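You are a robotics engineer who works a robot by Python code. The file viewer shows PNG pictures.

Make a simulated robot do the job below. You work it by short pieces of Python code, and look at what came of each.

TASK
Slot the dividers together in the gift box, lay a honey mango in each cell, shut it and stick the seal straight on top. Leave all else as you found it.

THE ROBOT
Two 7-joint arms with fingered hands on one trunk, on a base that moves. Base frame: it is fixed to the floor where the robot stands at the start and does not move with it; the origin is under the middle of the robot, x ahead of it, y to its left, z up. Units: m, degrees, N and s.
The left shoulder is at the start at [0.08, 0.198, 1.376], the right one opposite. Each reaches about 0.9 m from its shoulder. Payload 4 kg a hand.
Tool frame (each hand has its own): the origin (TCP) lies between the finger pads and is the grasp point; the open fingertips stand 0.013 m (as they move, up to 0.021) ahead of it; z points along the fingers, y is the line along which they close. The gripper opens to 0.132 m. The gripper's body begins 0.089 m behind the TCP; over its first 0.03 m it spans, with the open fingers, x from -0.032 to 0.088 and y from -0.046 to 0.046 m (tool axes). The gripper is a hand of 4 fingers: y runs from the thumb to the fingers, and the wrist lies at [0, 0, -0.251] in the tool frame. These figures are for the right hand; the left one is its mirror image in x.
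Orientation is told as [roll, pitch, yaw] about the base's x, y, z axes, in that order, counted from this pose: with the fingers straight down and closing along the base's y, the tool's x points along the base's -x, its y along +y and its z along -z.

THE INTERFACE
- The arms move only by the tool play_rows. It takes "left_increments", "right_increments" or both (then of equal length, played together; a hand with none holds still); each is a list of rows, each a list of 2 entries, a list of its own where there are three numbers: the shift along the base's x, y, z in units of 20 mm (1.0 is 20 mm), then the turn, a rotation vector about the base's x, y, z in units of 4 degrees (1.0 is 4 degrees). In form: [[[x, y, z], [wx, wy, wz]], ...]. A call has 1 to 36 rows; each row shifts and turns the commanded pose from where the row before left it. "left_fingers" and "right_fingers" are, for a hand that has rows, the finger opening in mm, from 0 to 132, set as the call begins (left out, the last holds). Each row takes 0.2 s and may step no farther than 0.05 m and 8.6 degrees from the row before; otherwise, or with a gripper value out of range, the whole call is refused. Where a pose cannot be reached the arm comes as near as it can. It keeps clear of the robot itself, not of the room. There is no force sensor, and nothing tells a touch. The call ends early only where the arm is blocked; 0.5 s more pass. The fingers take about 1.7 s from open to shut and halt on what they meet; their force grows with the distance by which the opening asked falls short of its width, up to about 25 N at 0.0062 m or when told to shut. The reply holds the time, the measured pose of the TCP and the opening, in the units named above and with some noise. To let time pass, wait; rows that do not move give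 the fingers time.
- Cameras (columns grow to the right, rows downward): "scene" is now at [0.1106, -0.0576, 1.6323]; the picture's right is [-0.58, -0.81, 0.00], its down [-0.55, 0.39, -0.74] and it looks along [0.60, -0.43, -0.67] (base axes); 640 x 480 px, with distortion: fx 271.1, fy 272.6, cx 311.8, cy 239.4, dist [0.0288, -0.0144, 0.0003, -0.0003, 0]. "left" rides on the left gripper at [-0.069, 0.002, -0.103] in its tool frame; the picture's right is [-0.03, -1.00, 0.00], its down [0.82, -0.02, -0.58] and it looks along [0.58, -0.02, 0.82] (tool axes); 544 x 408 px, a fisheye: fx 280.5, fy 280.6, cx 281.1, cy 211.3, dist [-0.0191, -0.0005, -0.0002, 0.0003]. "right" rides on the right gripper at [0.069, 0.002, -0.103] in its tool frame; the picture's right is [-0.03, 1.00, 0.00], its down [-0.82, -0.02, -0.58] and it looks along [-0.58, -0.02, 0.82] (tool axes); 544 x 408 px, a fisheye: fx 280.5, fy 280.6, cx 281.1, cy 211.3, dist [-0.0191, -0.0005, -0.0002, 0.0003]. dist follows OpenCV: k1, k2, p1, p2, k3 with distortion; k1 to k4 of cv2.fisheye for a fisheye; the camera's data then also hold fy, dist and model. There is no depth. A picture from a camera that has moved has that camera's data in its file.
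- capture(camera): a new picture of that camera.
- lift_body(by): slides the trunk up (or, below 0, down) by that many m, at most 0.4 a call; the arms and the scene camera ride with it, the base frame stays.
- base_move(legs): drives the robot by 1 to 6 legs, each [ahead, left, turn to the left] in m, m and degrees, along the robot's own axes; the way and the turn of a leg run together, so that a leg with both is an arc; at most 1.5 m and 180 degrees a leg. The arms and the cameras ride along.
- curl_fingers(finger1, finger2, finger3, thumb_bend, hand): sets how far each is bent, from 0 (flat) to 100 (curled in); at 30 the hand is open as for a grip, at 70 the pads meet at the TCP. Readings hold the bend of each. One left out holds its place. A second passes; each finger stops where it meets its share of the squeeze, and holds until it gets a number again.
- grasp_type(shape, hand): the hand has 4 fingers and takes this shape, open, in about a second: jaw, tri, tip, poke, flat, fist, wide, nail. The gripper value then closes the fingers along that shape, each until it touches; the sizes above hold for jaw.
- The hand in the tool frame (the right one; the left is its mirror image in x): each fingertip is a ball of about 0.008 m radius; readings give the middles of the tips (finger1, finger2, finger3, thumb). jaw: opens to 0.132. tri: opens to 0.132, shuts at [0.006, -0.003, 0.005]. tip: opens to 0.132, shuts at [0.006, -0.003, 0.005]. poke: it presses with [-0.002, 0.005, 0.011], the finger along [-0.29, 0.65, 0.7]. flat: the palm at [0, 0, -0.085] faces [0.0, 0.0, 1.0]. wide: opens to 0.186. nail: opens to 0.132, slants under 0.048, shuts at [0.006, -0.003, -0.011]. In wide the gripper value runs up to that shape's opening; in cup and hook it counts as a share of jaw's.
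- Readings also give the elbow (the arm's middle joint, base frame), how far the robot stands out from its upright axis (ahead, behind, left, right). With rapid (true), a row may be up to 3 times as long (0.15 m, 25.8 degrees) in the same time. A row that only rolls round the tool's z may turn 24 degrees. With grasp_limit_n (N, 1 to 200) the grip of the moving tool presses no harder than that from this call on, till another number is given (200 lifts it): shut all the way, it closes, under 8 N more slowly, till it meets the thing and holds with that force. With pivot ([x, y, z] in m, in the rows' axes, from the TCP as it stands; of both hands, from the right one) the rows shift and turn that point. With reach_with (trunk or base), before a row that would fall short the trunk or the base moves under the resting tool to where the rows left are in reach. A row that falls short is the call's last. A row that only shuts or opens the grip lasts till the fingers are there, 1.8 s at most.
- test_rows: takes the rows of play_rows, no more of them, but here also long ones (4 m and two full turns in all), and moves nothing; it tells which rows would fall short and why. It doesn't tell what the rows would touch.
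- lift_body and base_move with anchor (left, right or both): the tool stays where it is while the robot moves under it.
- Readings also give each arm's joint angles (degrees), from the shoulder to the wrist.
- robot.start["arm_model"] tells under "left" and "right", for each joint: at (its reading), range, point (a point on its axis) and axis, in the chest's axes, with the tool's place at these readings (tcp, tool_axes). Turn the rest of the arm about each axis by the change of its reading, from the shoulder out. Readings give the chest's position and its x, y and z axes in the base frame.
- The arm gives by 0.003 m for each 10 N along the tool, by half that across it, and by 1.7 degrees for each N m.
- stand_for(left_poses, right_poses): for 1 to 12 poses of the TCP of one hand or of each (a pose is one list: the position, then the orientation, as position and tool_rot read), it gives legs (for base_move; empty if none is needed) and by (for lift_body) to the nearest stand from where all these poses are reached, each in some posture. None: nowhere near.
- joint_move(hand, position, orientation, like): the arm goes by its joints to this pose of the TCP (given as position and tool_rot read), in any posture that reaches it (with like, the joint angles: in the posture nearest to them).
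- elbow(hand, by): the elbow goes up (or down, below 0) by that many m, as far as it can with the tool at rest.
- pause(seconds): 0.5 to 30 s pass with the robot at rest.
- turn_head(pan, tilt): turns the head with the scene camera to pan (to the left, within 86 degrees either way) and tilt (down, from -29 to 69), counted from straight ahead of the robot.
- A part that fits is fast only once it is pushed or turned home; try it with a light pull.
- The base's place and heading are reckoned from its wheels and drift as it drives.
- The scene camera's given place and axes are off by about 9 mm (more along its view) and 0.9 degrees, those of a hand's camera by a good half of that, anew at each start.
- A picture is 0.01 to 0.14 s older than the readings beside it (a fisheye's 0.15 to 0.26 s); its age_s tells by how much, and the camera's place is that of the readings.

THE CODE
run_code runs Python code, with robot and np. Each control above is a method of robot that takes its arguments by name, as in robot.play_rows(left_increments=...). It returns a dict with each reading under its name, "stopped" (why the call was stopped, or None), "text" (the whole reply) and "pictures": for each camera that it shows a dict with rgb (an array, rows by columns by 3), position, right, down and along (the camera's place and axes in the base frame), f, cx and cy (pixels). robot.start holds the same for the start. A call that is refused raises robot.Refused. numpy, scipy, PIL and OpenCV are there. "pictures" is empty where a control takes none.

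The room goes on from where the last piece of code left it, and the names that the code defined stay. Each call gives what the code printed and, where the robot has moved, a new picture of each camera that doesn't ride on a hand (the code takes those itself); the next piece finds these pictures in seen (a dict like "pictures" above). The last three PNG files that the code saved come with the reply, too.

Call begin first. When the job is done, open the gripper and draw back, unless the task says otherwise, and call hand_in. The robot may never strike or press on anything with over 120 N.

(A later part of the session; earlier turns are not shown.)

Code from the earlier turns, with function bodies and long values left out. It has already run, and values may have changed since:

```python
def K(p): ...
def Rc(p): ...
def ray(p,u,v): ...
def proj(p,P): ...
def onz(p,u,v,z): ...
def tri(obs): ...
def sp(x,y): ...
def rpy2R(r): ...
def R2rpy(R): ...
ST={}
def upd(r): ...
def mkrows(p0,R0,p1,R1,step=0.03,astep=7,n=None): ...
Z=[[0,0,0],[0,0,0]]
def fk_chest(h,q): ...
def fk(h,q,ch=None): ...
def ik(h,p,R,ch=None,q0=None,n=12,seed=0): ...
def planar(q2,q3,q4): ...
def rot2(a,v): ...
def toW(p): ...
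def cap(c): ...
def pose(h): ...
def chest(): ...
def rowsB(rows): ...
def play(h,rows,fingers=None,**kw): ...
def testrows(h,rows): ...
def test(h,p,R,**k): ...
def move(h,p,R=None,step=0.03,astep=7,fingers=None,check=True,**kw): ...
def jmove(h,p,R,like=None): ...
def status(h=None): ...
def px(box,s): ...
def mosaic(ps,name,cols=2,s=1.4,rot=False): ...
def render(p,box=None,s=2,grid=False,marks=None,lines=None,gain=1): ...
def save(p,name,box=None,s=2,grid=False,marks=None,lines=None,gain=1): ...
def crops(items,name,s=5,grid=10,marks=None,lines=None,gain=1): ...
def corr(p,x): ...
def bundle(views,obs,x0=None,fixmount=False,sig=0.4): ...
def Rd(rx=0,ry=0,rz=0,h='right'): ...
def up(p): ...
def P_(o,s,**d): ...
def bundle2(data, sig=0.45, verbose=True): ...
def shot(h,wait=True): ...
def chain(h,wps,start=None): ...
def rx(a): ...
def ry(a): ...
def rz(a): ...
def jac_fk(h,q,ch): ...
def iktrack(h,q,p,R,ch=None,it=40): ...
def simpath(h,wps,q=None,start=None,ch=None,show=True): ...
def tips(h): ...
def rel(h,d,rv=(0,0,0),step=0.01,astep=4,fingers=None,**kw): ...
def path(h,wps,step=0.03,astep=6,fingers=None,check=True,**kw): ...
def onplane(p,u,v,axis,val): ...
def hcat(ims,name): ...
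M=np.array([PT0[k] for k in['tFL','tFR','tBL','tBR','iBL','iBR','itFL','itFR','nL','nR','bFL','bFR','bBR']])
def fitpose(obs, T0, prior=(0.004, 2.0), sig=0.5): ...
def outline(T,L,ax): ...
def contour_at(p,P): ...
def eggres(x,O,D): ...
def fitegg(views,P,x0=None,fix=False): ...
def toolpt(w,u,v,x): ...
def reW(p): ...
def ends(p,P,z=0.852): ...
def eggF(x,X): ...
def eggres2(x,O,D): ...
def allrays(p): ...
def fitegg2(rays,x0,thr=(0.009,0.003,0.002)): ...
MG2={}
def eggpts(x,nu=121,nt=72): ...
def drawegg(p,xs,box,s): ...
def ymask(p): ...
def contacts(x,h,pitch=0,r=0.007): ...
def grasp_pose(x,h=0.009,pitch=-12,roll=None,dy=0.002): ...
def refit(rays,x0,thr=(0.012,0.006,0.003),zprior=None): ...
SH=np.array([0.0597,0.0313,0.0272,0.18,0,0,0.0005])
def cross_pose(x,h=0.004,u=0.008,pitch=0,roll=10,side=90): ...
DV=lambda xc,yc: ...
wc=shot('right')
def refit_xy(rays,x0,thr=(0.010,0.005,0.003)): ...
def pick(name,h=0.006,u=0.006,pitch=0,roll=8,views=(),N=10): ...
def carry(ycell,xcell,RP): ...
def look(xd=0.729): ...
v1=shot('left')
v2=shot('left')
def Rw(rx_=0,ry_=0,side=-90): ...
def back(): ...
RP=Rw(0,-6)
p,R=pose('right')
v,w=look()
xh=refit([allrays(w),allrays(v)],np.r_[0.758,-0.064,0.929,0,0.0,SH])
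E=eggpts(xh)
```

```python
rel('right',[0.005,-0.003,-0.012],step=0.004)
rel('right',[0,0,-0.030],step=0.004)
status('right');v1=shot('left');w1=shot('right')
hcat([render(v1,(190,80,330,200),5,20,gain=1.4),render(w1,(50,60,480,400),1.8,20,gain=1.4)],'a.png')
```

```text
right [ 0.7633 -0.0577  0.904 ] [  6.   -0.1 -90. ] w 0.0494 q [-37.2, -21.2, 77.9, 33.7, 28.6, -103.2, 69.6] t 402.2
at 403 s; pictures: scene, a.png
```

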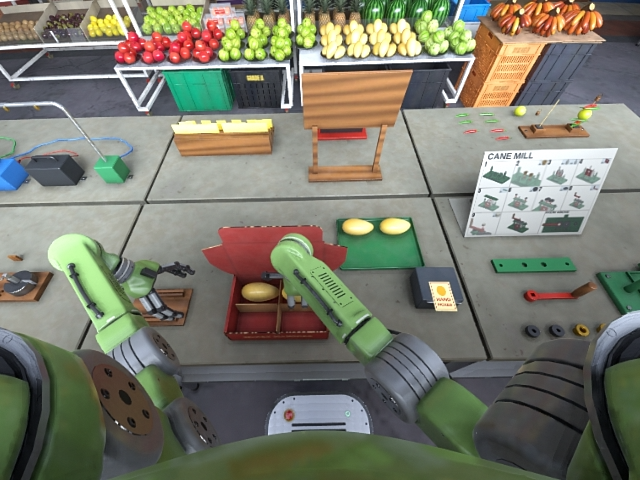

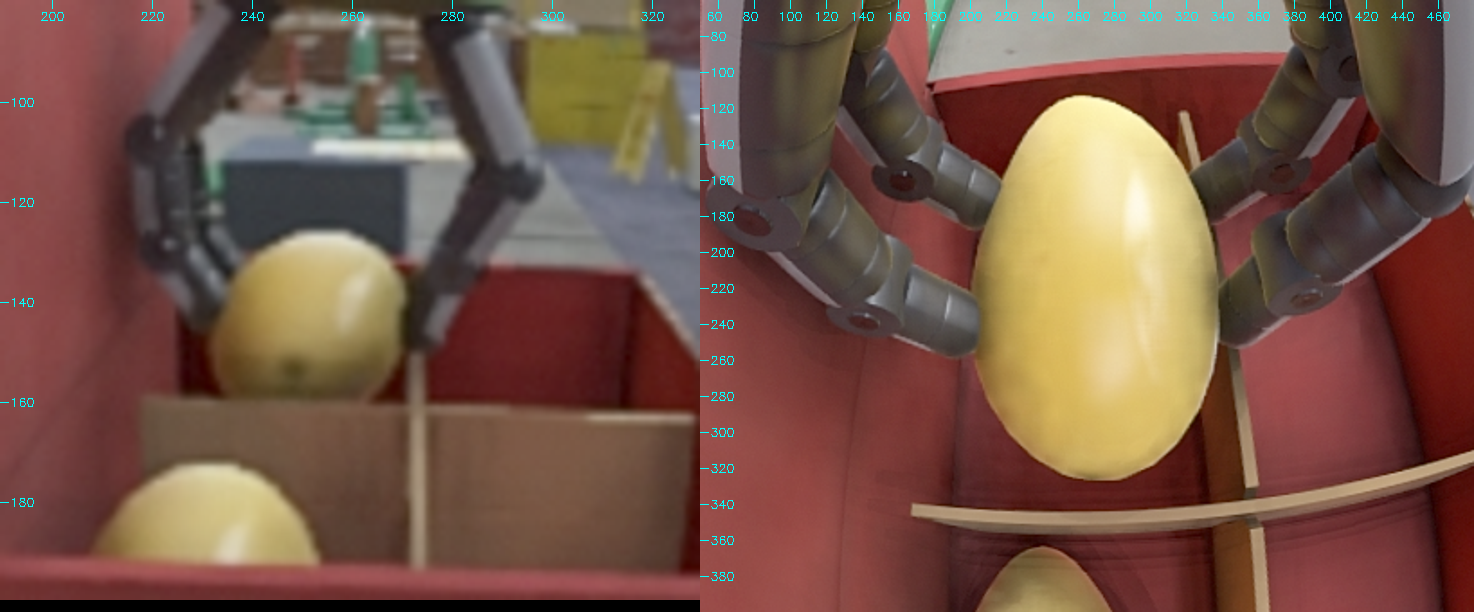

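```python
rel('right',[0,0,-0.0055],step=0.0015)
play('right',[Z,Z,Z,Z,Z],fingers=40,grasp_limit_n=2.5);robot.pause(seconds=1)
v2=shot('left');print(ST['right_gripper_width'])
rel('right',[-0.012,0,0.05],step=0.012)
path('right',[([0.7315,0.004,0.94],Rd())],fingers=18,grasp_limit_n=8)
w=shot('right');status('right')
save(w,'a.png',None,2.5,20,gain=1.3,marks=M,lines=DV(0.731,0.004))
```

```text
0.0367
right [0.7309 0.0034 0.9401] [0.  0.  0.2] w 0.0187 q [-44.0, -11.0, 72.9, 34.7, 40.5, -119.1, -5.7] t 413.0
at 413 s; pictures: scene, a.png
```

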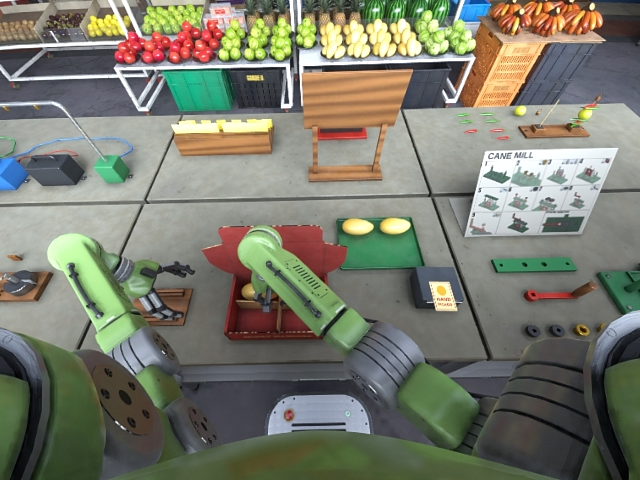

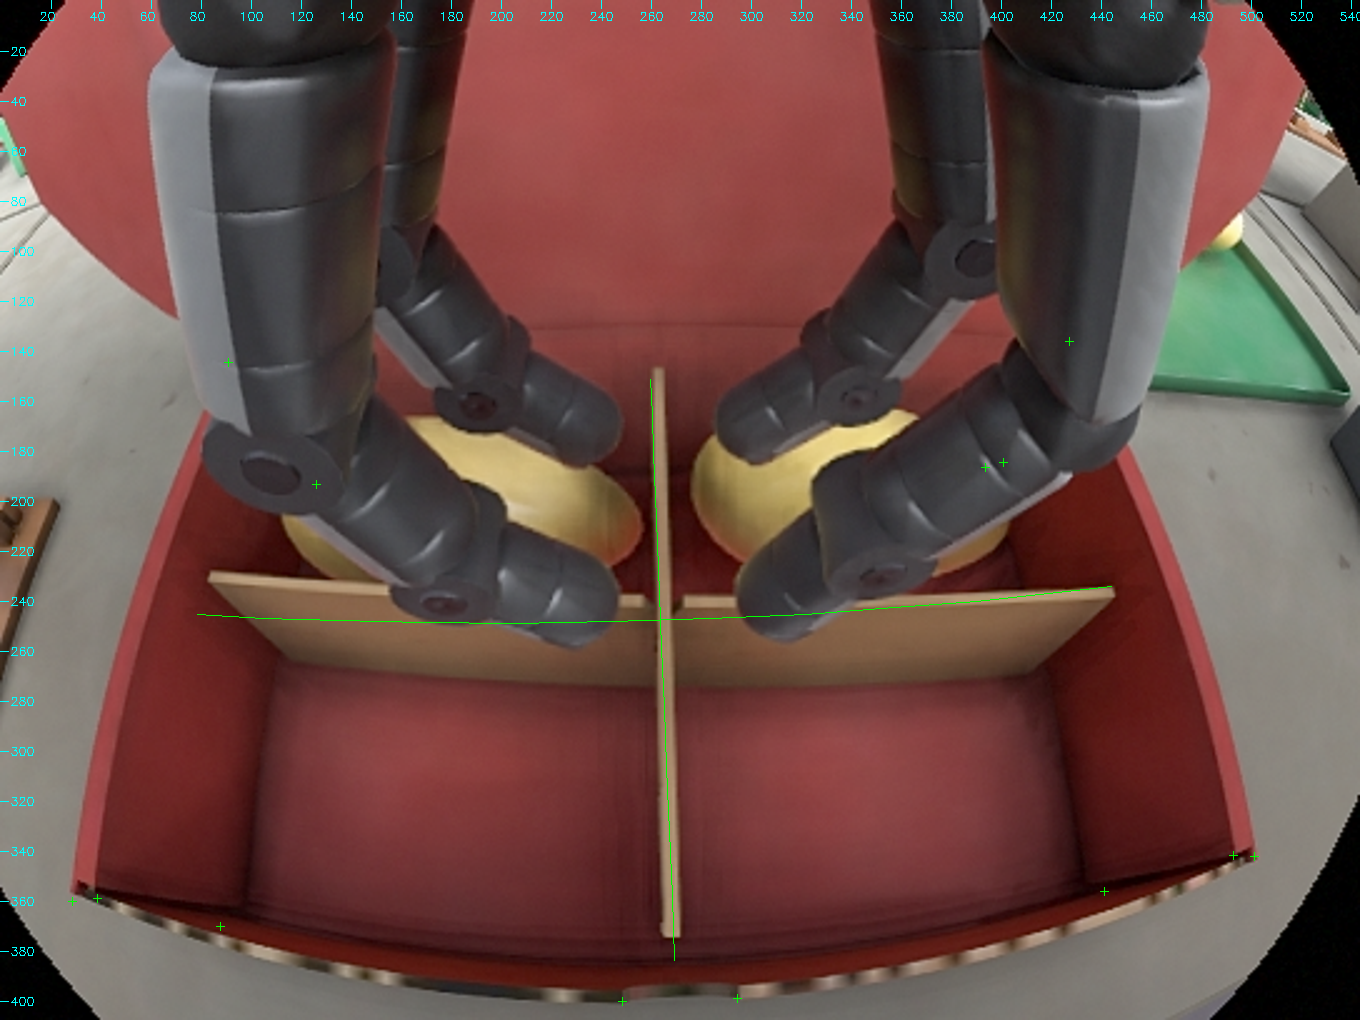

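```python
a,b,c,d=[onz(w,*uv,0.883) for uv in[(84,230.5),(445,236.5),(263,147),(268,374.5)]];print(a,b,c,d,(a+b)/2,np.degrees(np.arctan2(a[0]-b[0],a[1]-b[1])))
print('walls',onz(w,38,353,.894),onz(w,493,340,.894),onz(w,220,394,.894),onz(w,320,392,.894),onz(w,270,128.5,.894))
ctr=(a+b)/2;yw=-np.degrees(np.arctan2(a[0]-b[0],a[1]-b[1]))
path('right',[([ctr[0],ctr[1],0.93],Rw(0,0,-90+yw))])
move('right',[ctr[0],ctr[1],0.880],None,step=0.008)
w1=shot('right')
play('right',[Z],fingers=0,grasp_limit_n=10);play('right',[Z])
rel('right',[0.7385-ctr[0],0.0035-ctr[1],0],rv=[0,0,-0.5-yw],step=0.001,astep=0.7)
play('right',[Z],fingers=14);play('right',[Z])
rel('right',[0,0,0.05],step=0.01)
path('right',[([0.715,0.004,0.965],Rd())],fingers=120)
w=shot('right');status('right')
save(w,'a.png',None,2.5,20,gain=1.3,marks=M,lines=DV(0.7385,0.0035))
```

```text
[0.743  0.1327 0.883 ] [ 0.7291 -0.1259  0.883 ] [0.8157 0.0014 0.883 ] [0.6563 0.0045 0.883 ] [0.736  0.0034 0.883 ] 3.0923393320970565
walls [0.6495 0.1434 0.894 ] [ 0.6465 -0.1359  0.894 ] [0.6463 0.028  0.894 ] [ 0.6451 -0.0199  0.894 ] [ 0.8249 -0.0043  0.894 ]
right [0.7147 0.0042 0.9646] [0.3 0.4 0.1] w 0.119 q [-45.3, -15.8, 82.8, 29.5, 40.7, -118.9, -4.3] t 428.7
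at 429 s; pictures: scene, a.png
```

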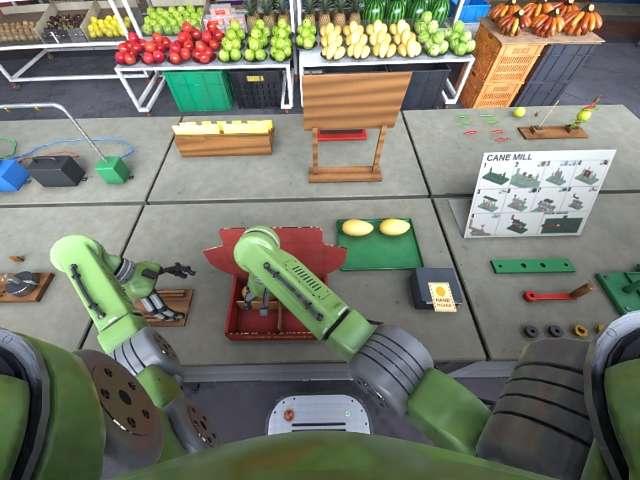

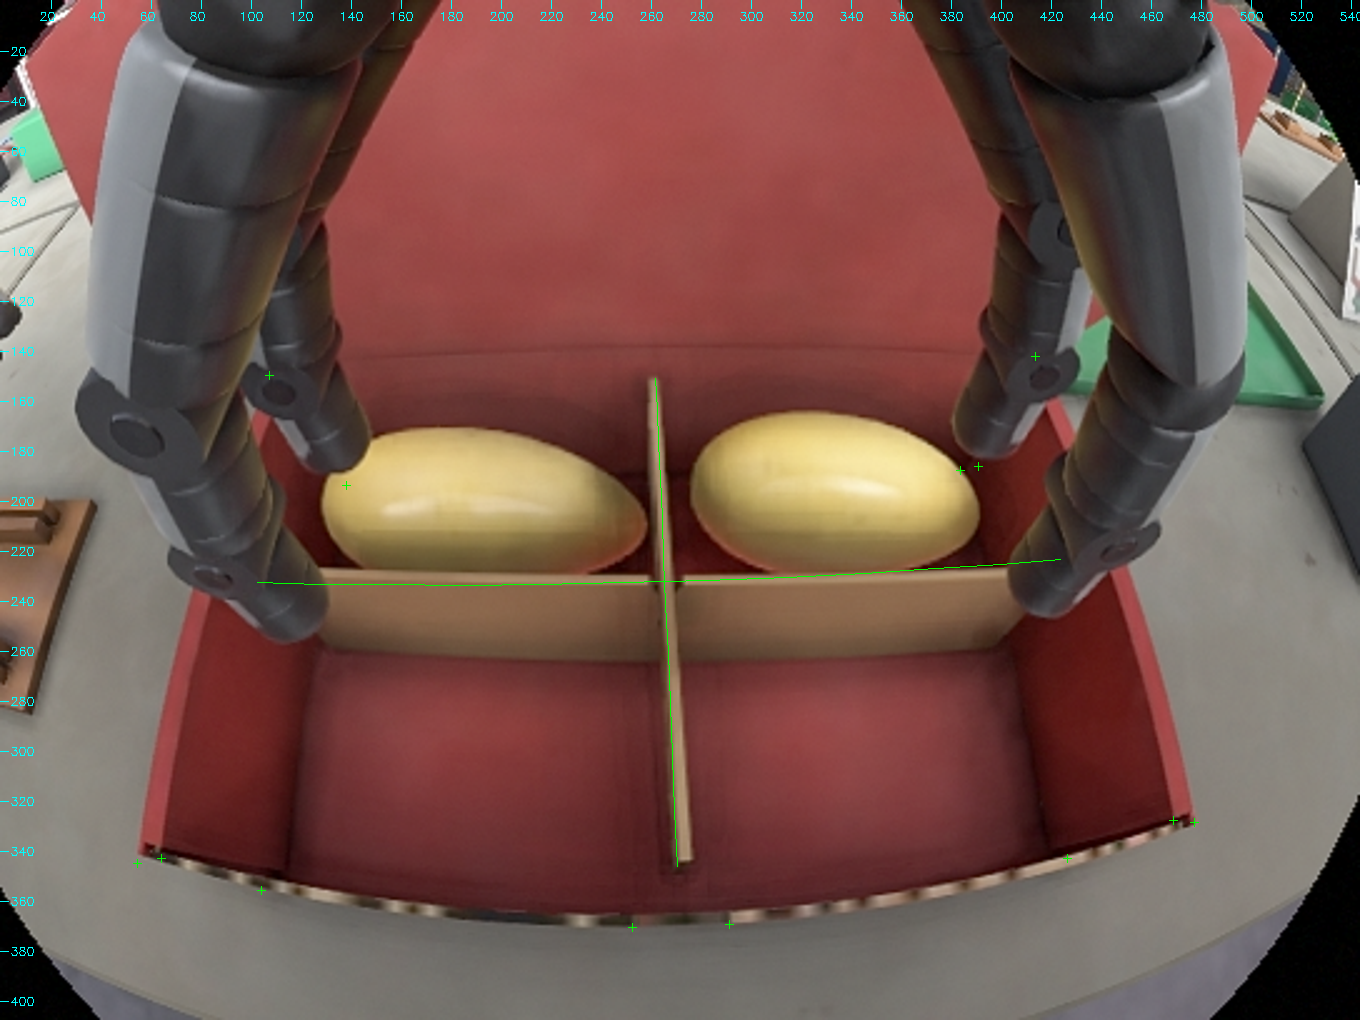

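```python
path('right',[([0.735,-0.10,0.955],Rw(0,0,-45)),([0.74,-0.20,0.95],Rw())],fingers=60)
path('right',[([0.74,-0.27,0.95],Rw()),([0.78,-0.32,0.96],Rw()),([0.93,-0.33,1.0],Rw(3,-10))],step=0.03)
upd(robot.lift_body(by=-0.06));status()
path('right',[([0.93,-0.34,0.95],Rd(0,-10,0))],fingers=132)
wc=shot('right')
for n in('fL','fR'): MG2[n]=refit_xy([allrays(wc)],np.r_[MG2[n][:5],SH])
path('right',[([0.97,-0.32,0.95],Rw(3,-15,-85))],fingers=80)
xh,wh=pick('fL',pitch=-15,roll=6,views=[wc])
```

```text
left [0.7416 0.2697 0.8932] [ 0.2 30.1 90.3] w 0.1087 q [42.9, -7.4, 65.3, 37.2, 87.8, -152.6, -152.4] t 437.0
right [ 0.9287 -0.3308  0.9389] [ 10.1   2.7 -89.9] w 0.0593 q [4.8, -2.4, 75.5, 27.8, 39.5, -110.8, 31.6] t 437.0
xy [ 1.0308 -0.2711] yaw 2.8 scale [1.0215 1.0204] med 0.34 72
xy [ 1.0302 -0.4082] yaw 8.5 scale [1.005  1.0208] med 0.5 66
xy [ 1.0317 -0.2709] yaw 2.3 scale [1.018  1.0261] med 0.48 166
right [ 1.0286 -0.2657  0.8664] [ 15.    6.  -87.6] w 0.0792 q [-1.0, 27.3, 41.1, 17.6, 30.9, -84.3, 22.5] t 449.7
target [ 1.0287 -0.2662  0.8656]
0.0471 [[0.0188, 0.0328, 0.0056], [-0.0188, 0.0299, 0.0045], [-0.018, -0.0307, 0.0055], [0.0184, -0.0306, 0.0049]]
0.0465 [[0.0188, 0.0328, 0.0056], [-0.0188, 0.0299, 0.0045], [-0.018, -0.0307, 0.0055], [0.0184, -0.0306, 0.0049]]
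c [ 1.0331 -0.2723  0.8588] yaw -0.8 tilt 1.0 med 0.38 138
in tool [-0.0095  0.0006  0.0209]
at 456 s; pictures: scene, r.png
```

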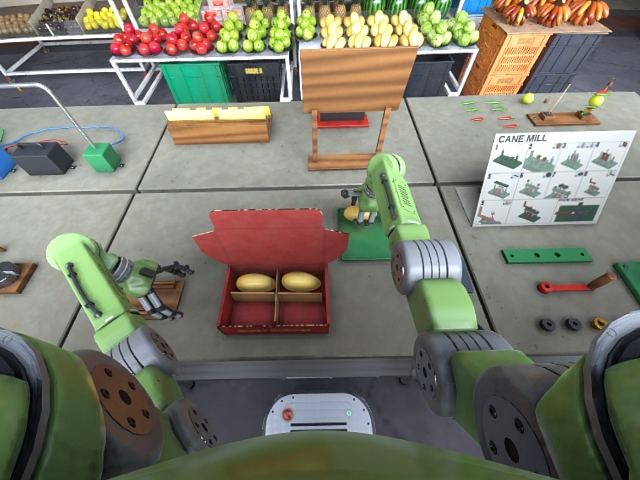

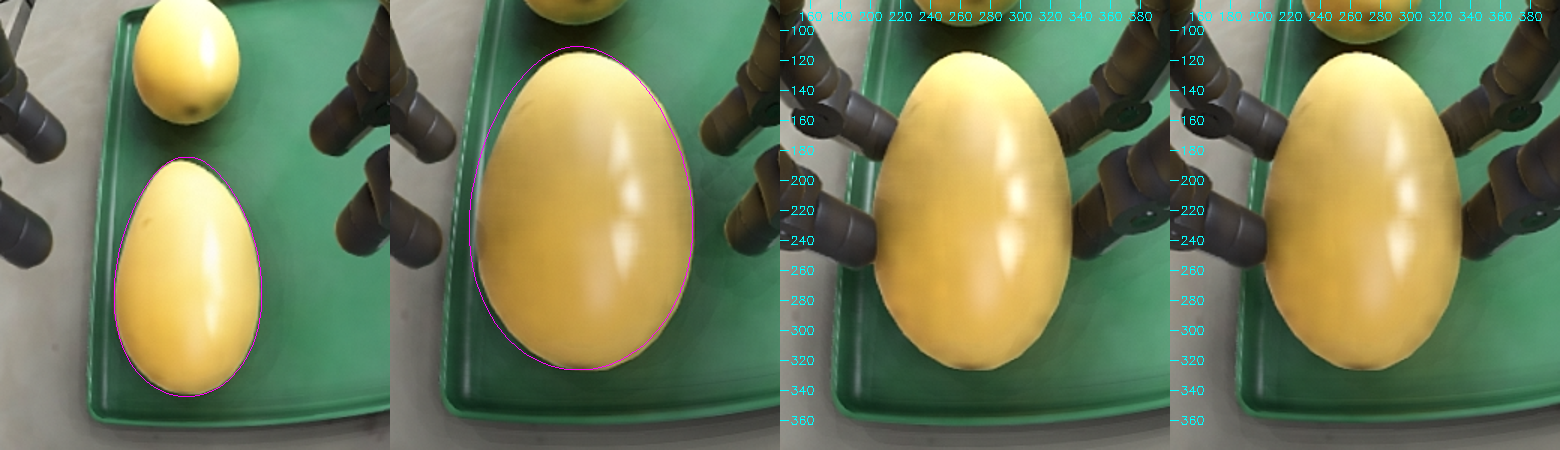

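```python
rel('right',[-0.01,0,0.025],step=0.008);print(ST['right_gripper_width'])
upd(robot.lift_body(by=0.06));print(ST['right_gripper_width']);status()
RP=Rw(0,5)
path('right',[([0.96,-0.33,0.96],Rw(3,-8))],step=0.014,astep=3)
path('right',[([0.86,-0.35,0.955],Rw()),([0.77,-0.305,0.952],Rw()),([0.745,-0.27,0.95],Rw()),([0.74,-0.12,0.95],Rw()),([0.695,0.078,0.945],RP)],step=0.016,astep=3)
print(ST['right_gripper_width']);status('right')
v,w=look(0.7395)
xh=refit([allrays(w),allrays(v)],np.r_[0.694,0.07,0.928,0,0.0,SH]);E=eggpts(xh);print(E.min(0),E.max(0));print(tips('right'))
```

```text
0.0465
0.0465
left [0.7432 0.2698 0.9542] [ 0.2 30.1 90.3] w 0.1087 q [42.8, -8.1, 67.0, 36.3, 88.0, -152.7, -152.2] t 458.8
right [ 1.0167 -0.2649  0.9635] [ 15.    6.  -87.6] w 0.0465 q [-1.0, 20.8, 52.1, 19.4, 33.8, -92.2, 26.4] t 458.8
0.0459
right [0.6968 0.0761 0.9471] [ -4.4  -0.3 -89.9] w 0.0459 q [-51.6, 2.1, 76.0, 14.7, 42.8, -117.6, 91.3] t 470.2
c [0.6945 0.0658 0.9241] yaw -0.7 tilt -7.4 med 0.49 125
[0.6628 0.0065 0.8946] [0.7263 0.1251 0.9513]
[[0.7291 0.0949 0.9389]
 [0.7263 0.0573 0.9404]
 [0.667  0.0584 0.9442]
 [0.6659 0.0944 0.9445]]
at 471 s; pictures: scene, a.png
```

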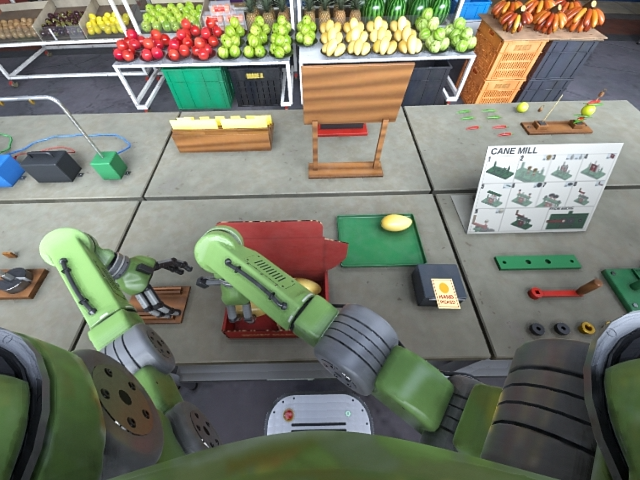

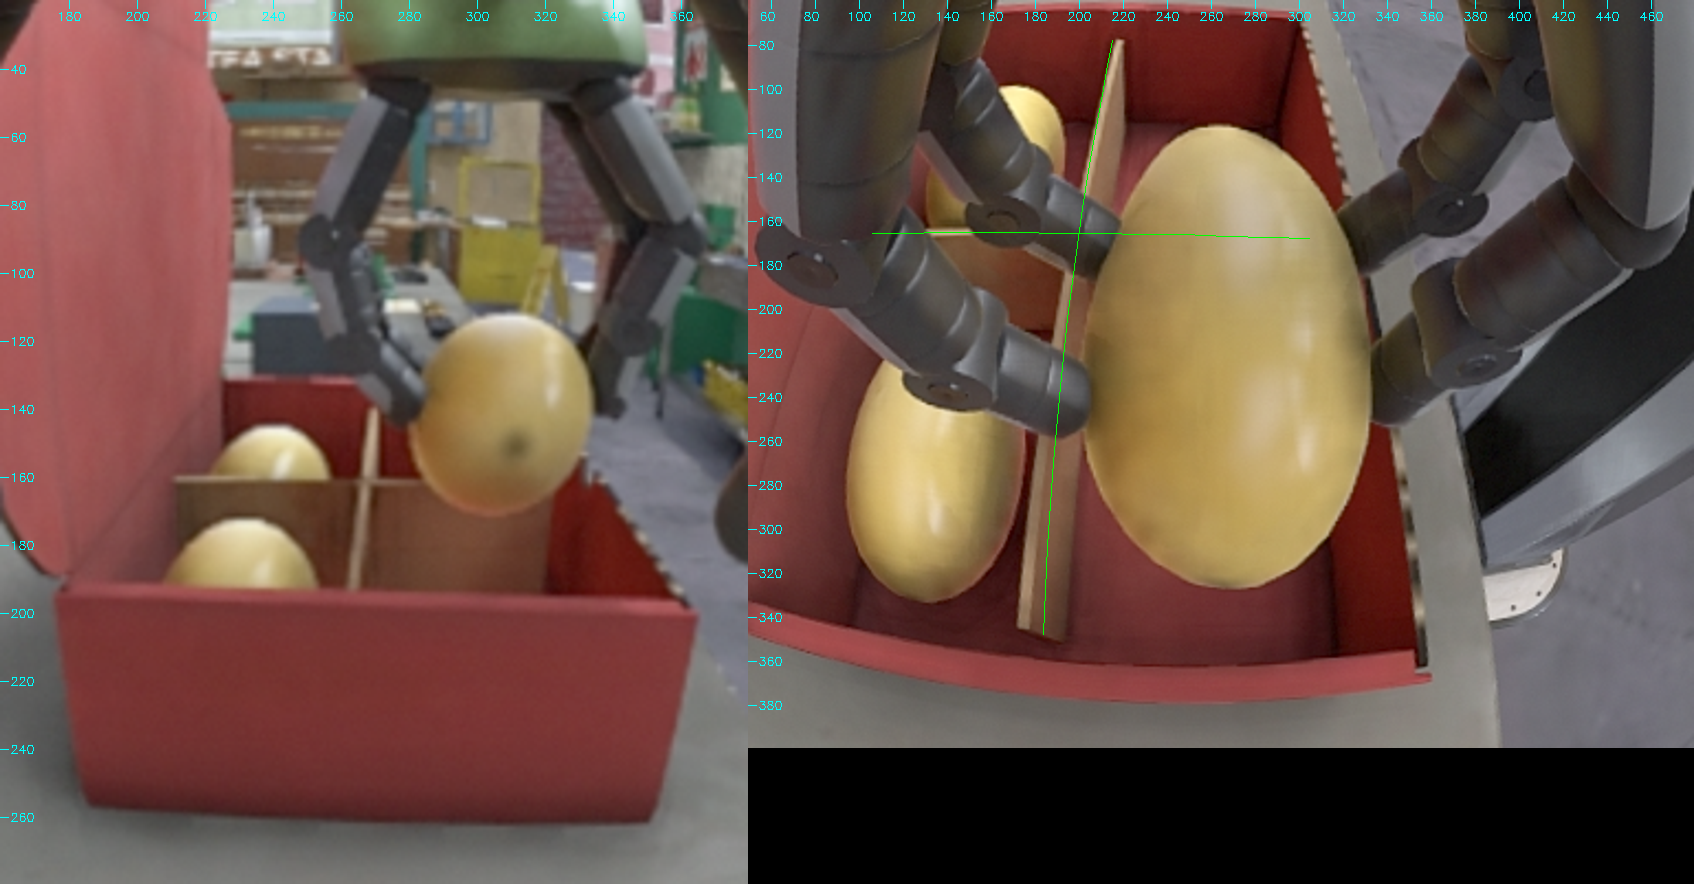

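```python
rel('right',[-0.001,0.004,-0.015],step=0.005)
rel('right',[0,0,-0.036],step=0.005);rel('right',[0,0,-0.005],step=0.002)
status('right');v1=shot('left',wait=False);w1=shot('right',wait=False)
play('right',[Z,Z,Z,Z,Z],fingers=38,grasp_limit_n=2.5);robot.pause(seconds=1)
v2=shot('left');print(ST['right_gripper_width'])
rel('right',[0,0,0.055],step=0.012)
w=shot('right')
hcat([render(v1,(240,110,380,230),4,20,gain=1.4),render(v2,(240,110,380,230),4,20,gain=1.4)],'b.png')
save(w,'a.png',None,2,20,gain=1.3,marks=M,lines=DV(0.7395,0.004))
```

```text
right [0.6947 0.0796 0.8897] [ -4.6  -0.2 -90. ] w 0.0459 q [-51.9, 4.4, 65.8, 16.7, 38.3, -109.0, 86.9] t 475.1
0.0383
at 480 s; pictures: scene, b.png, a.png
```

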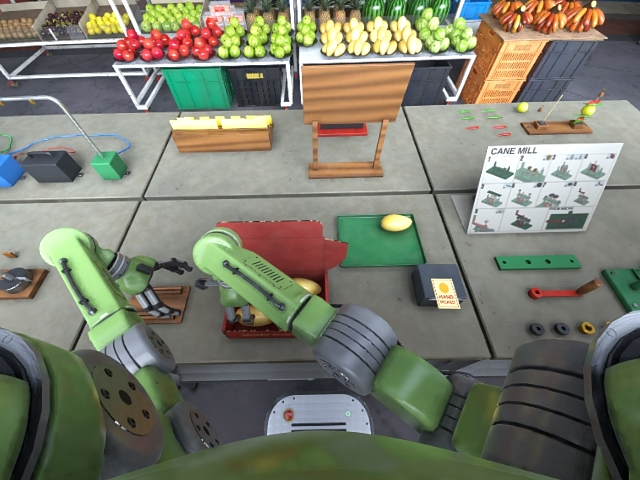

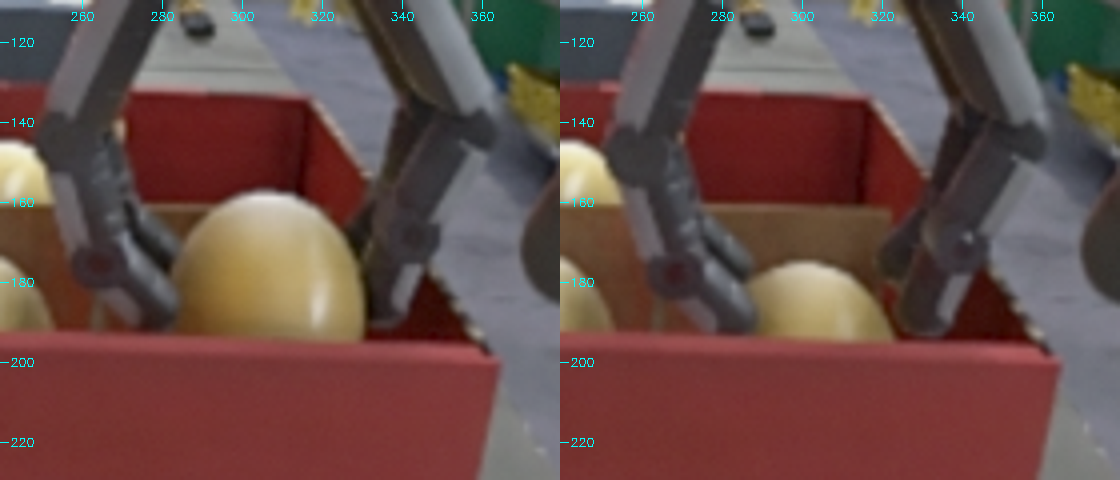

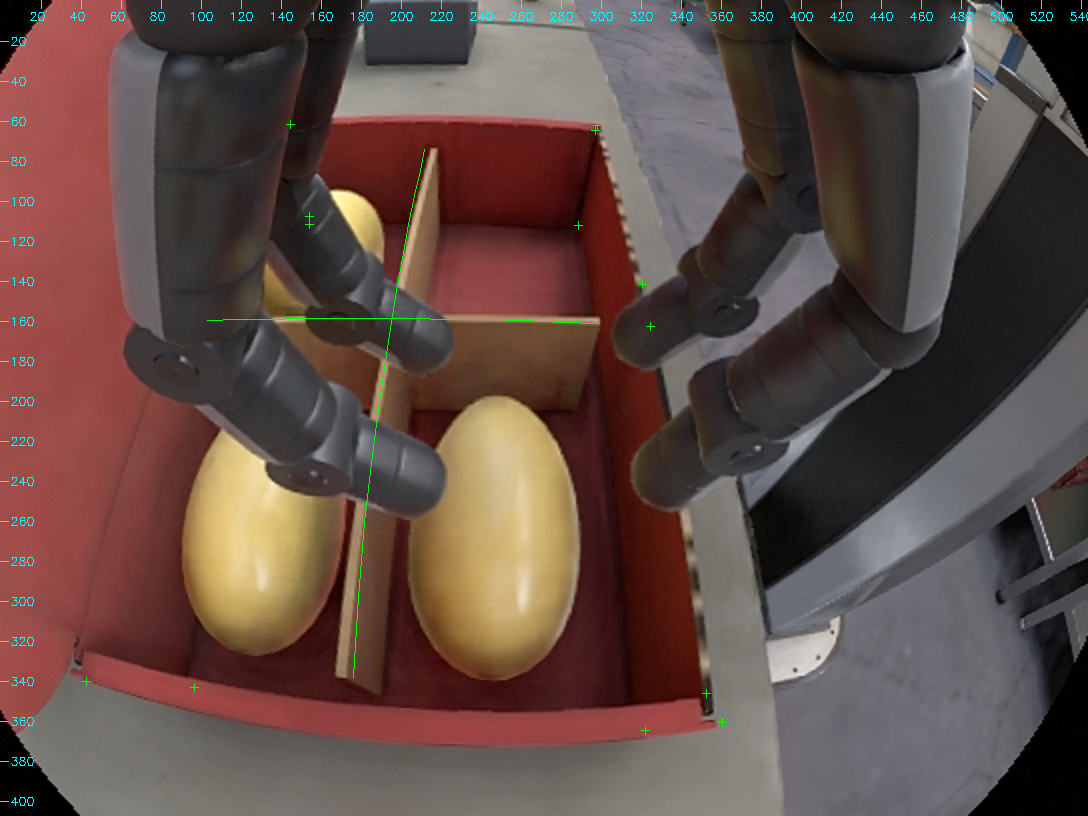

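```python
path('right',[([0.74,-0.12,0.95],Rw()),([0.745,-0.27,0.95],Rw()),([0.78,-0.32,0.96],Rw()),([0.93,-0.36,1.0],Rw(3,-10))],step=0.03,fingers=60)
upd(robot.lift_body(by=-0.06));status()
xh,wh=pick('fR',h=0.004,pitch=-15,roll=6,views=[wc])
```

```text
left [0.7433 0.2693 0.8948] [ 0.2 30.  90.3] w 0.1087 q [42.8, -9.7, 75.2, 29.7, 88.0, -152.7, -152.2] t 486.4
right [ 0.9318 -0.3608  0.94  ] [  9.7   3.2 -89.9] w 0.0593 q [8.5, 1.0, 74.1, 29.1, 43.5, -116.6, 31.5] t 486.4
xy [ 1.0307 -0.4089] yaw 8.4 scale [1.0058 1.0301] med 0.4 159
right [ 1.0272 -0.4038  0.8643] [ 14.8   6.  -82. ] w 0.0786 q [13.7, 34.3, 34.0, 19.1, 38.0, -90.3, 4.0] t 492.4
target [ 1.0277 -0.4043  0.8637]
0.0488 [[0.018, 0.0333, 0.0045], [-0.0179, 0.0299, 0.0049], [-0.0182, -0.0326, 0.0052], [0.0191, -0.0301, 0.0038]]
0.0488 [[0.018, 0.0333, 0.0045], [-0.0179, 0.0299, 0.0049], [-0.0182, -0.0326, 0.0052], [0.0191, -0.0301, 0.0038]]
c [ 1.0299 -0.4098  0.8615] yaw 7.0 tilt 4.3 med 0.44 137
in tool [-0.0076 -0.0016  0.0136]
at 499 s; pictures: scene, r.png
```

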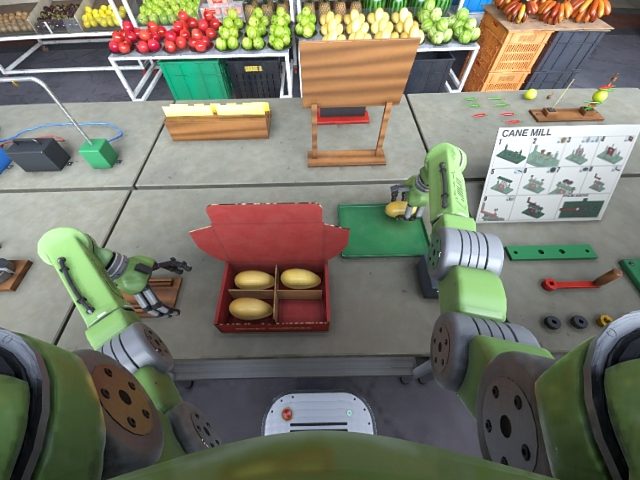

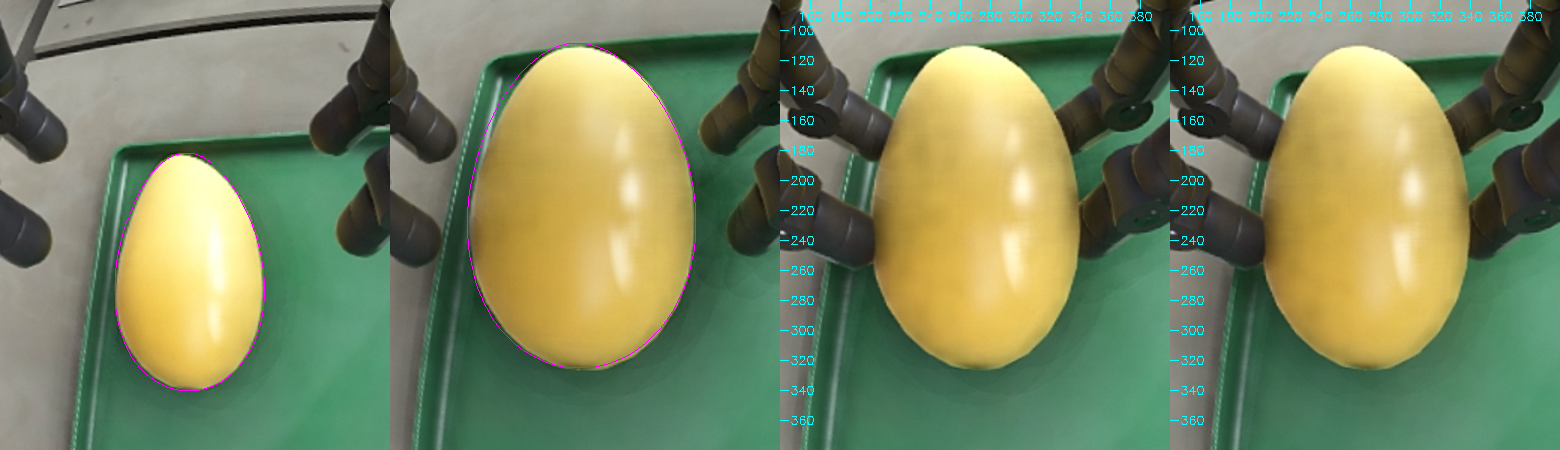

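```python
rel('right',[-0.01,0,0.025],step=0.008)
upd(robot.lift_body(by=0.06));print(ST['right_gripper_width'])
path('right',[([0.96,-0.37,0.96],Rw(3,-8))],step=0.014,astep=3)
path('right',[([0.86,-0.35,0.955],Rw()),([0.77,-0.305,0.952],Rw()),([0.745,-0.27,0.95],Rw()),([0.74,-0.15,0.95],Rw()),([0.693,-0.057,0.94],RP)],step=0.016,astep=3)
print(ST['right_gripper_width']);status('right')
v,w=look(0.7395)
xh=refit([allrays(w),allrays(v)],np.r_[0.692,-0.064,0.925,0,0.0,SH]);E=eggpts(xh);print(E.min(0),E.max(0));print(tips('right'))
```

```text
0.0493
0.0476
right [ 0.694  -0.057   0.9389] [ -5.1   0.  -90. ] w 0.0476 q [-39.3, -30.4, 95.2, 34.1, 49.6, -128.9, 86.3] t 510.8
c [ 0.6908 -0.063   0.9227] yaw -0.5 tilt -5.3 med 0.51 140
[ 0.659  -0.1224  0.8938] [ 0.7225 -0.0034  0.9498]
[[ 0.7257 -0.0384  0.9322]
 [ 0.7239 -0.0748  0.9322]
 [ 0.6628 -0.0758  0.9385]
 [ 0.6624 -0.0379  0.9368]]
at 512 s; pictures: scene, a.png
```

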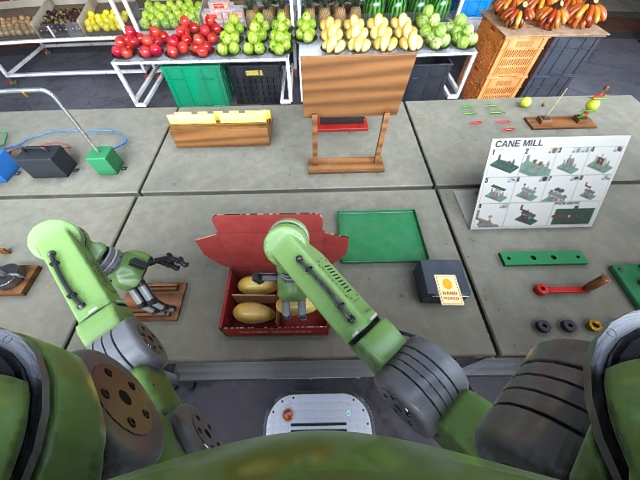

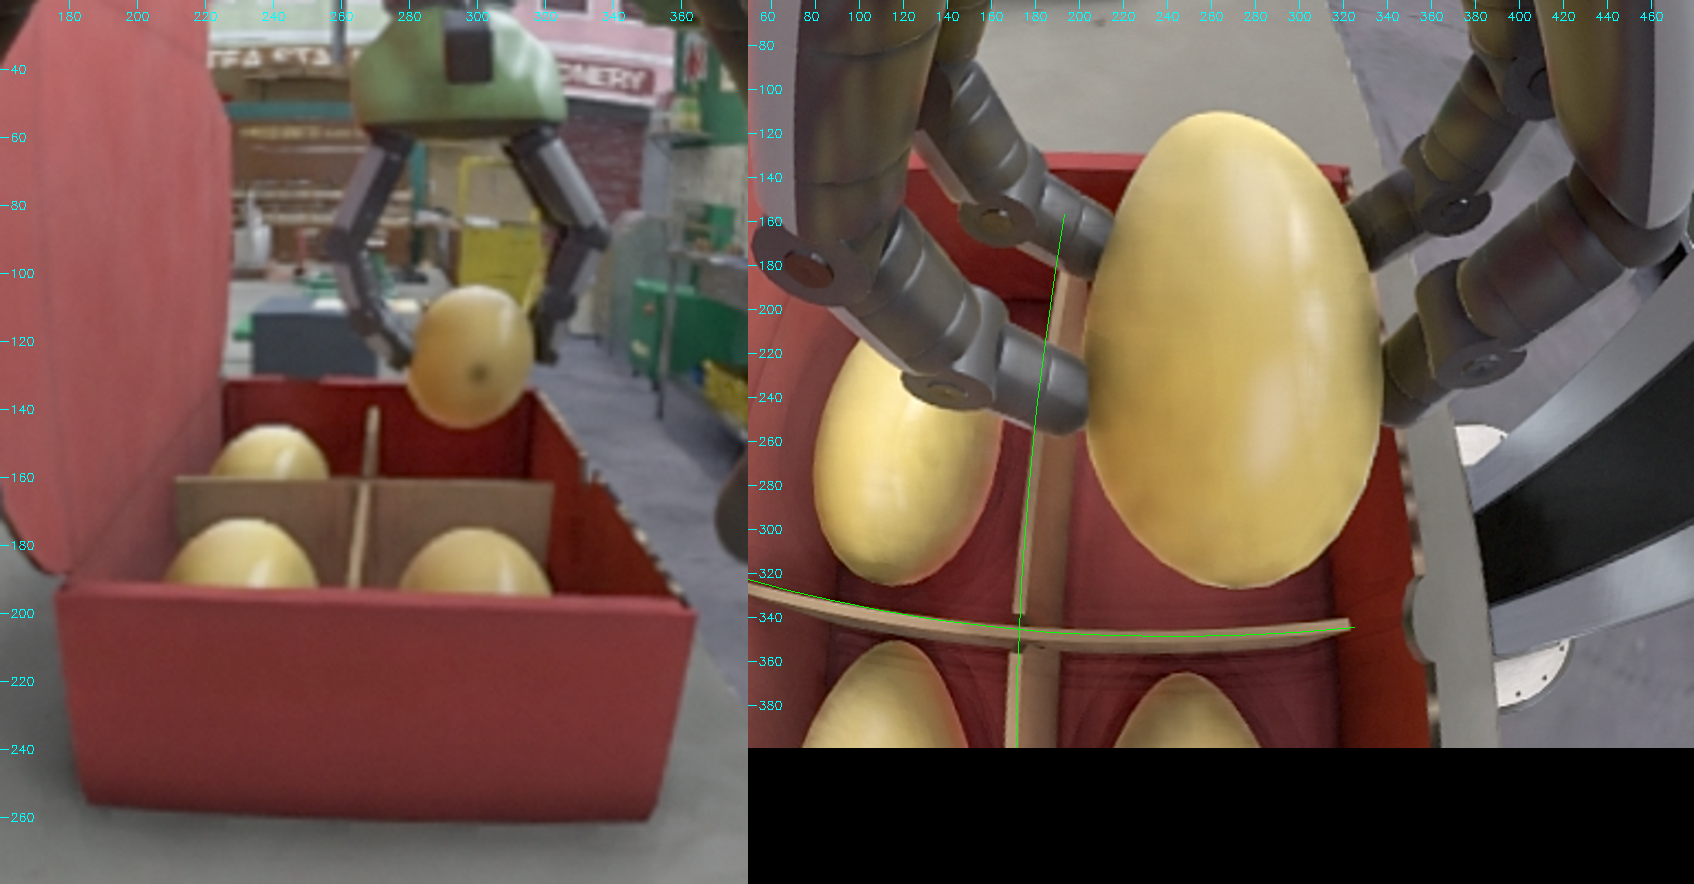

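```python
rel('right',[-0.001,-0.001,-0.015],step=0.005)
rel('right',[0,0,-0.027],step=0.005);rel('right',[0,0,-0.005],step=0.002)
status('right');v1=shot('left',wait=False)
play('right',[Z,Z,Z,Z,Z],fingers=38,grasp_limit_n=2.5);robot.pause(seconds=1)
v2=shot('left');print(ST['right_gripper_width'])
rel('right',[0.01,0,0.05],step=0.012)
path('right',[([0.72,-0.01,0.97],Rd(0,5,0))],fingers=132,grasp_limit_n=15)
w=shot('right');v=shot('left')
hcat([render(v1,(240,90,380,210),4,20,gain=1.4),render(v2,(240,90,380,210),4,20,gain=1.4)],'b.png')
save(w,'a.png',None,2.5,20,gain=1.3,marks=M)
```

```text
right [ 0.6937 -0.0576  0.8913] [ -5.1   0.  -90. ] w 0.0476 q [-39.1, -28.9, 87.5, 35.3, 44.7, -121.0, 81.0] t 515.7
0.0426
at 525 s; pictures: scene, b.png, a.png
```

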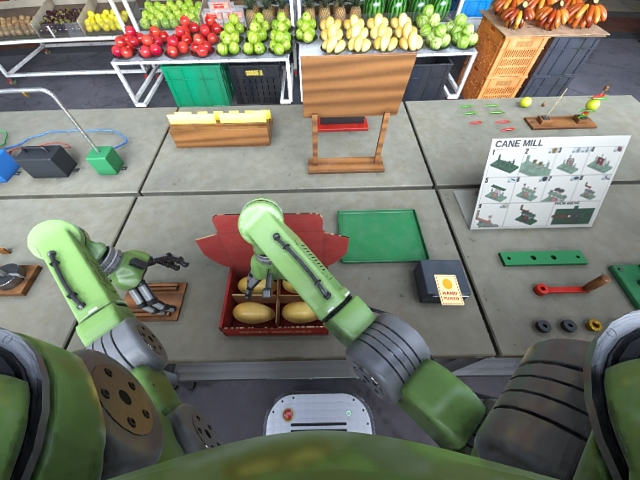

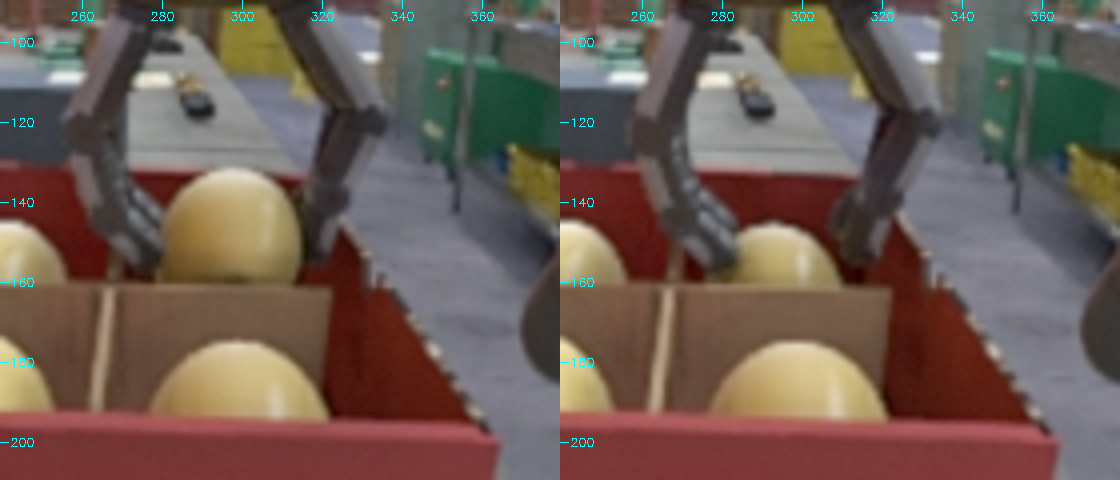

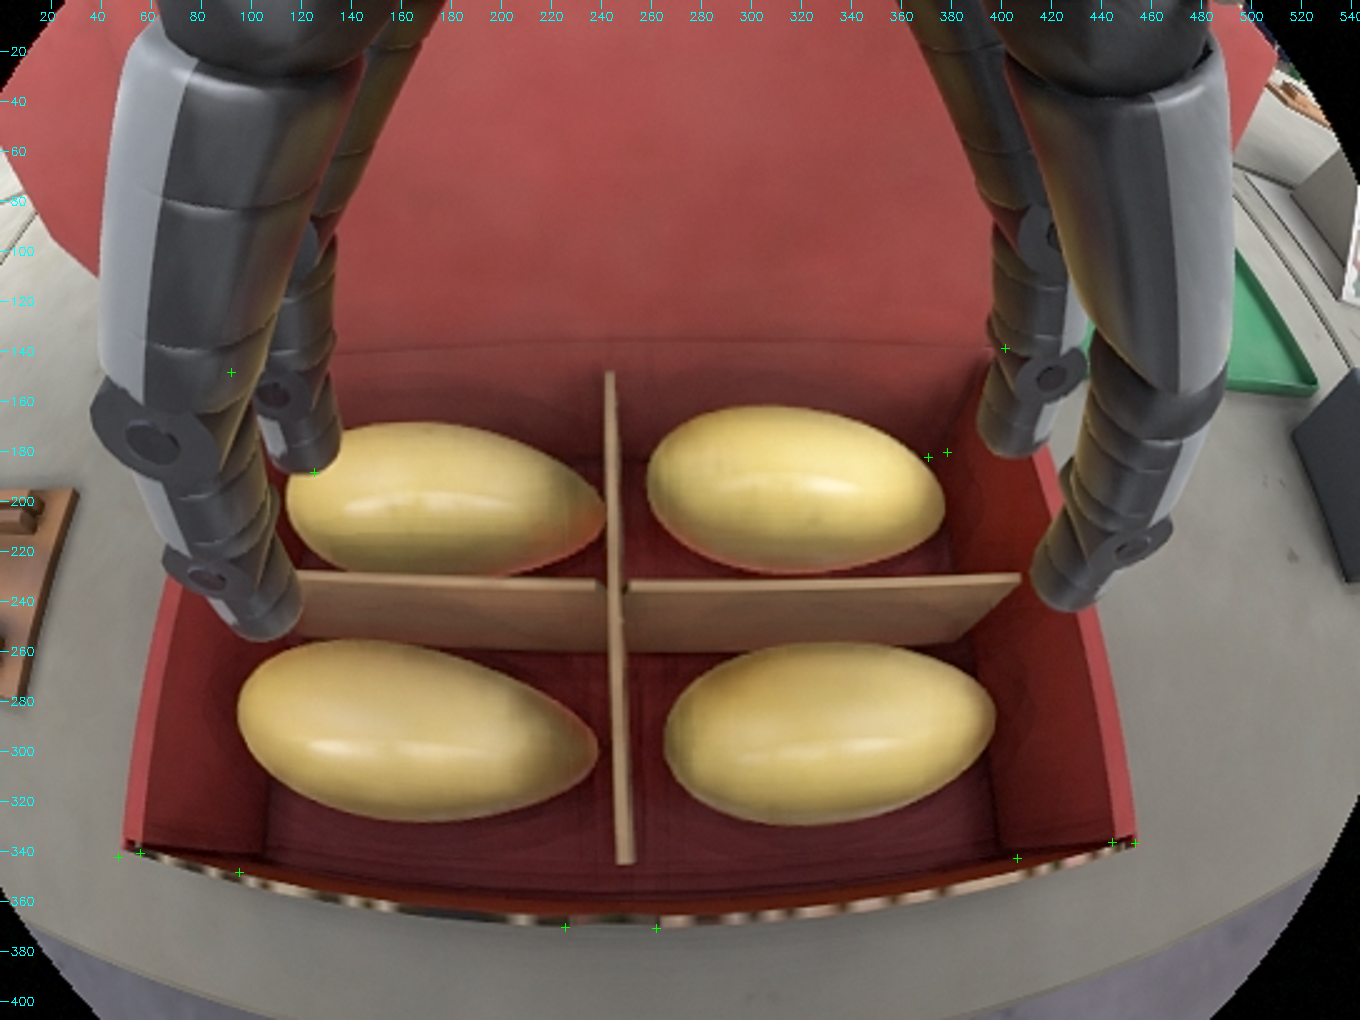

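```python
print('long R end',onz(w,408,230.5,.883),'short',onz(w,243.5,148,.883),onz(w,250,345,.883),'walls',onz(w,56,337,.894),onz(w,444,335,.894))
rr=[allrays(w),allrays(v)]
for c in([0.69,0.07],[0.69,-0.065],[0.785,0.07],[0.785,-0.065]):
    x=refit(rr,np.r_[c,0.853,0,0.15,SH]);E=eggpts(x);print('   ',E.min(0),E.max(0))
path('right',[([0.74,-0.15,0.96],Rd()),([0.76,-0.25,0.96],Rd()),([0.80,-0.42,0.97],Rd())],fingers=40)
upd(robot.base_move(legs=[[-0.06,0.11,0]]));print(ST['robot x, y, heading'],chest()[0],ST['trunk travel left (down, up)']);status()
```

```text
long R end [ 0.7342 -0.1272  0.883 ] short [0.8188 0.003  0.883 ] [ 0.6597 -0.0002  0.883 ] walls [0.6489 0.1423 0.894 ] [ 0.6465 -0.1348  0.894 ]
c [0.6935 0.0618 0.8594] yaw -5.2 tilt 13.6 med 0.49 59
    [0.6621 0.0037 0.8313] [0.7263 0.1201 0.8914]
c [ 0.6937 -0.056   0.8584] yaw 6.5 tilt -4.4 med 0.83 76
    [ 0.6603 -0.1152  0.8298] [0.7247 0.0034 0.8855]
c [0.7805 0.0635 0.8567] yaw 0.6 tilt 11.7 med 0.91 86
    [0.7484 0.0049 0.8291] [0.812  0.1224 0.8879]
c [ 0.7825 -0.054   0.8586] yaw 5.3 tilt -0.4 med 0.95 96
    [ 0.7494 -0.1134  0.8309] [0.8135 0.0056 0.8862]
[0.2567, -0.0847, -19.0] [0.2734 0.0046 1.3605] [-0.77, 0.07]
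left [0.6816 0.3795 0.9537] [ 0.1 30.1 90.2] w 0.1087 q [42.8, -10.6, 83.0, 23.2, 88.9, -153.7, -151.1] t 530.2
right [ 0.7376 -0.3101  0.9698] [ 0.   0.1 -0. ] w 0.0395 q [17.0, -19.7, 77.9, 53.1, 58.0, -145.1, -49.1] t 530.2
at 530 s; pictures: scene
```

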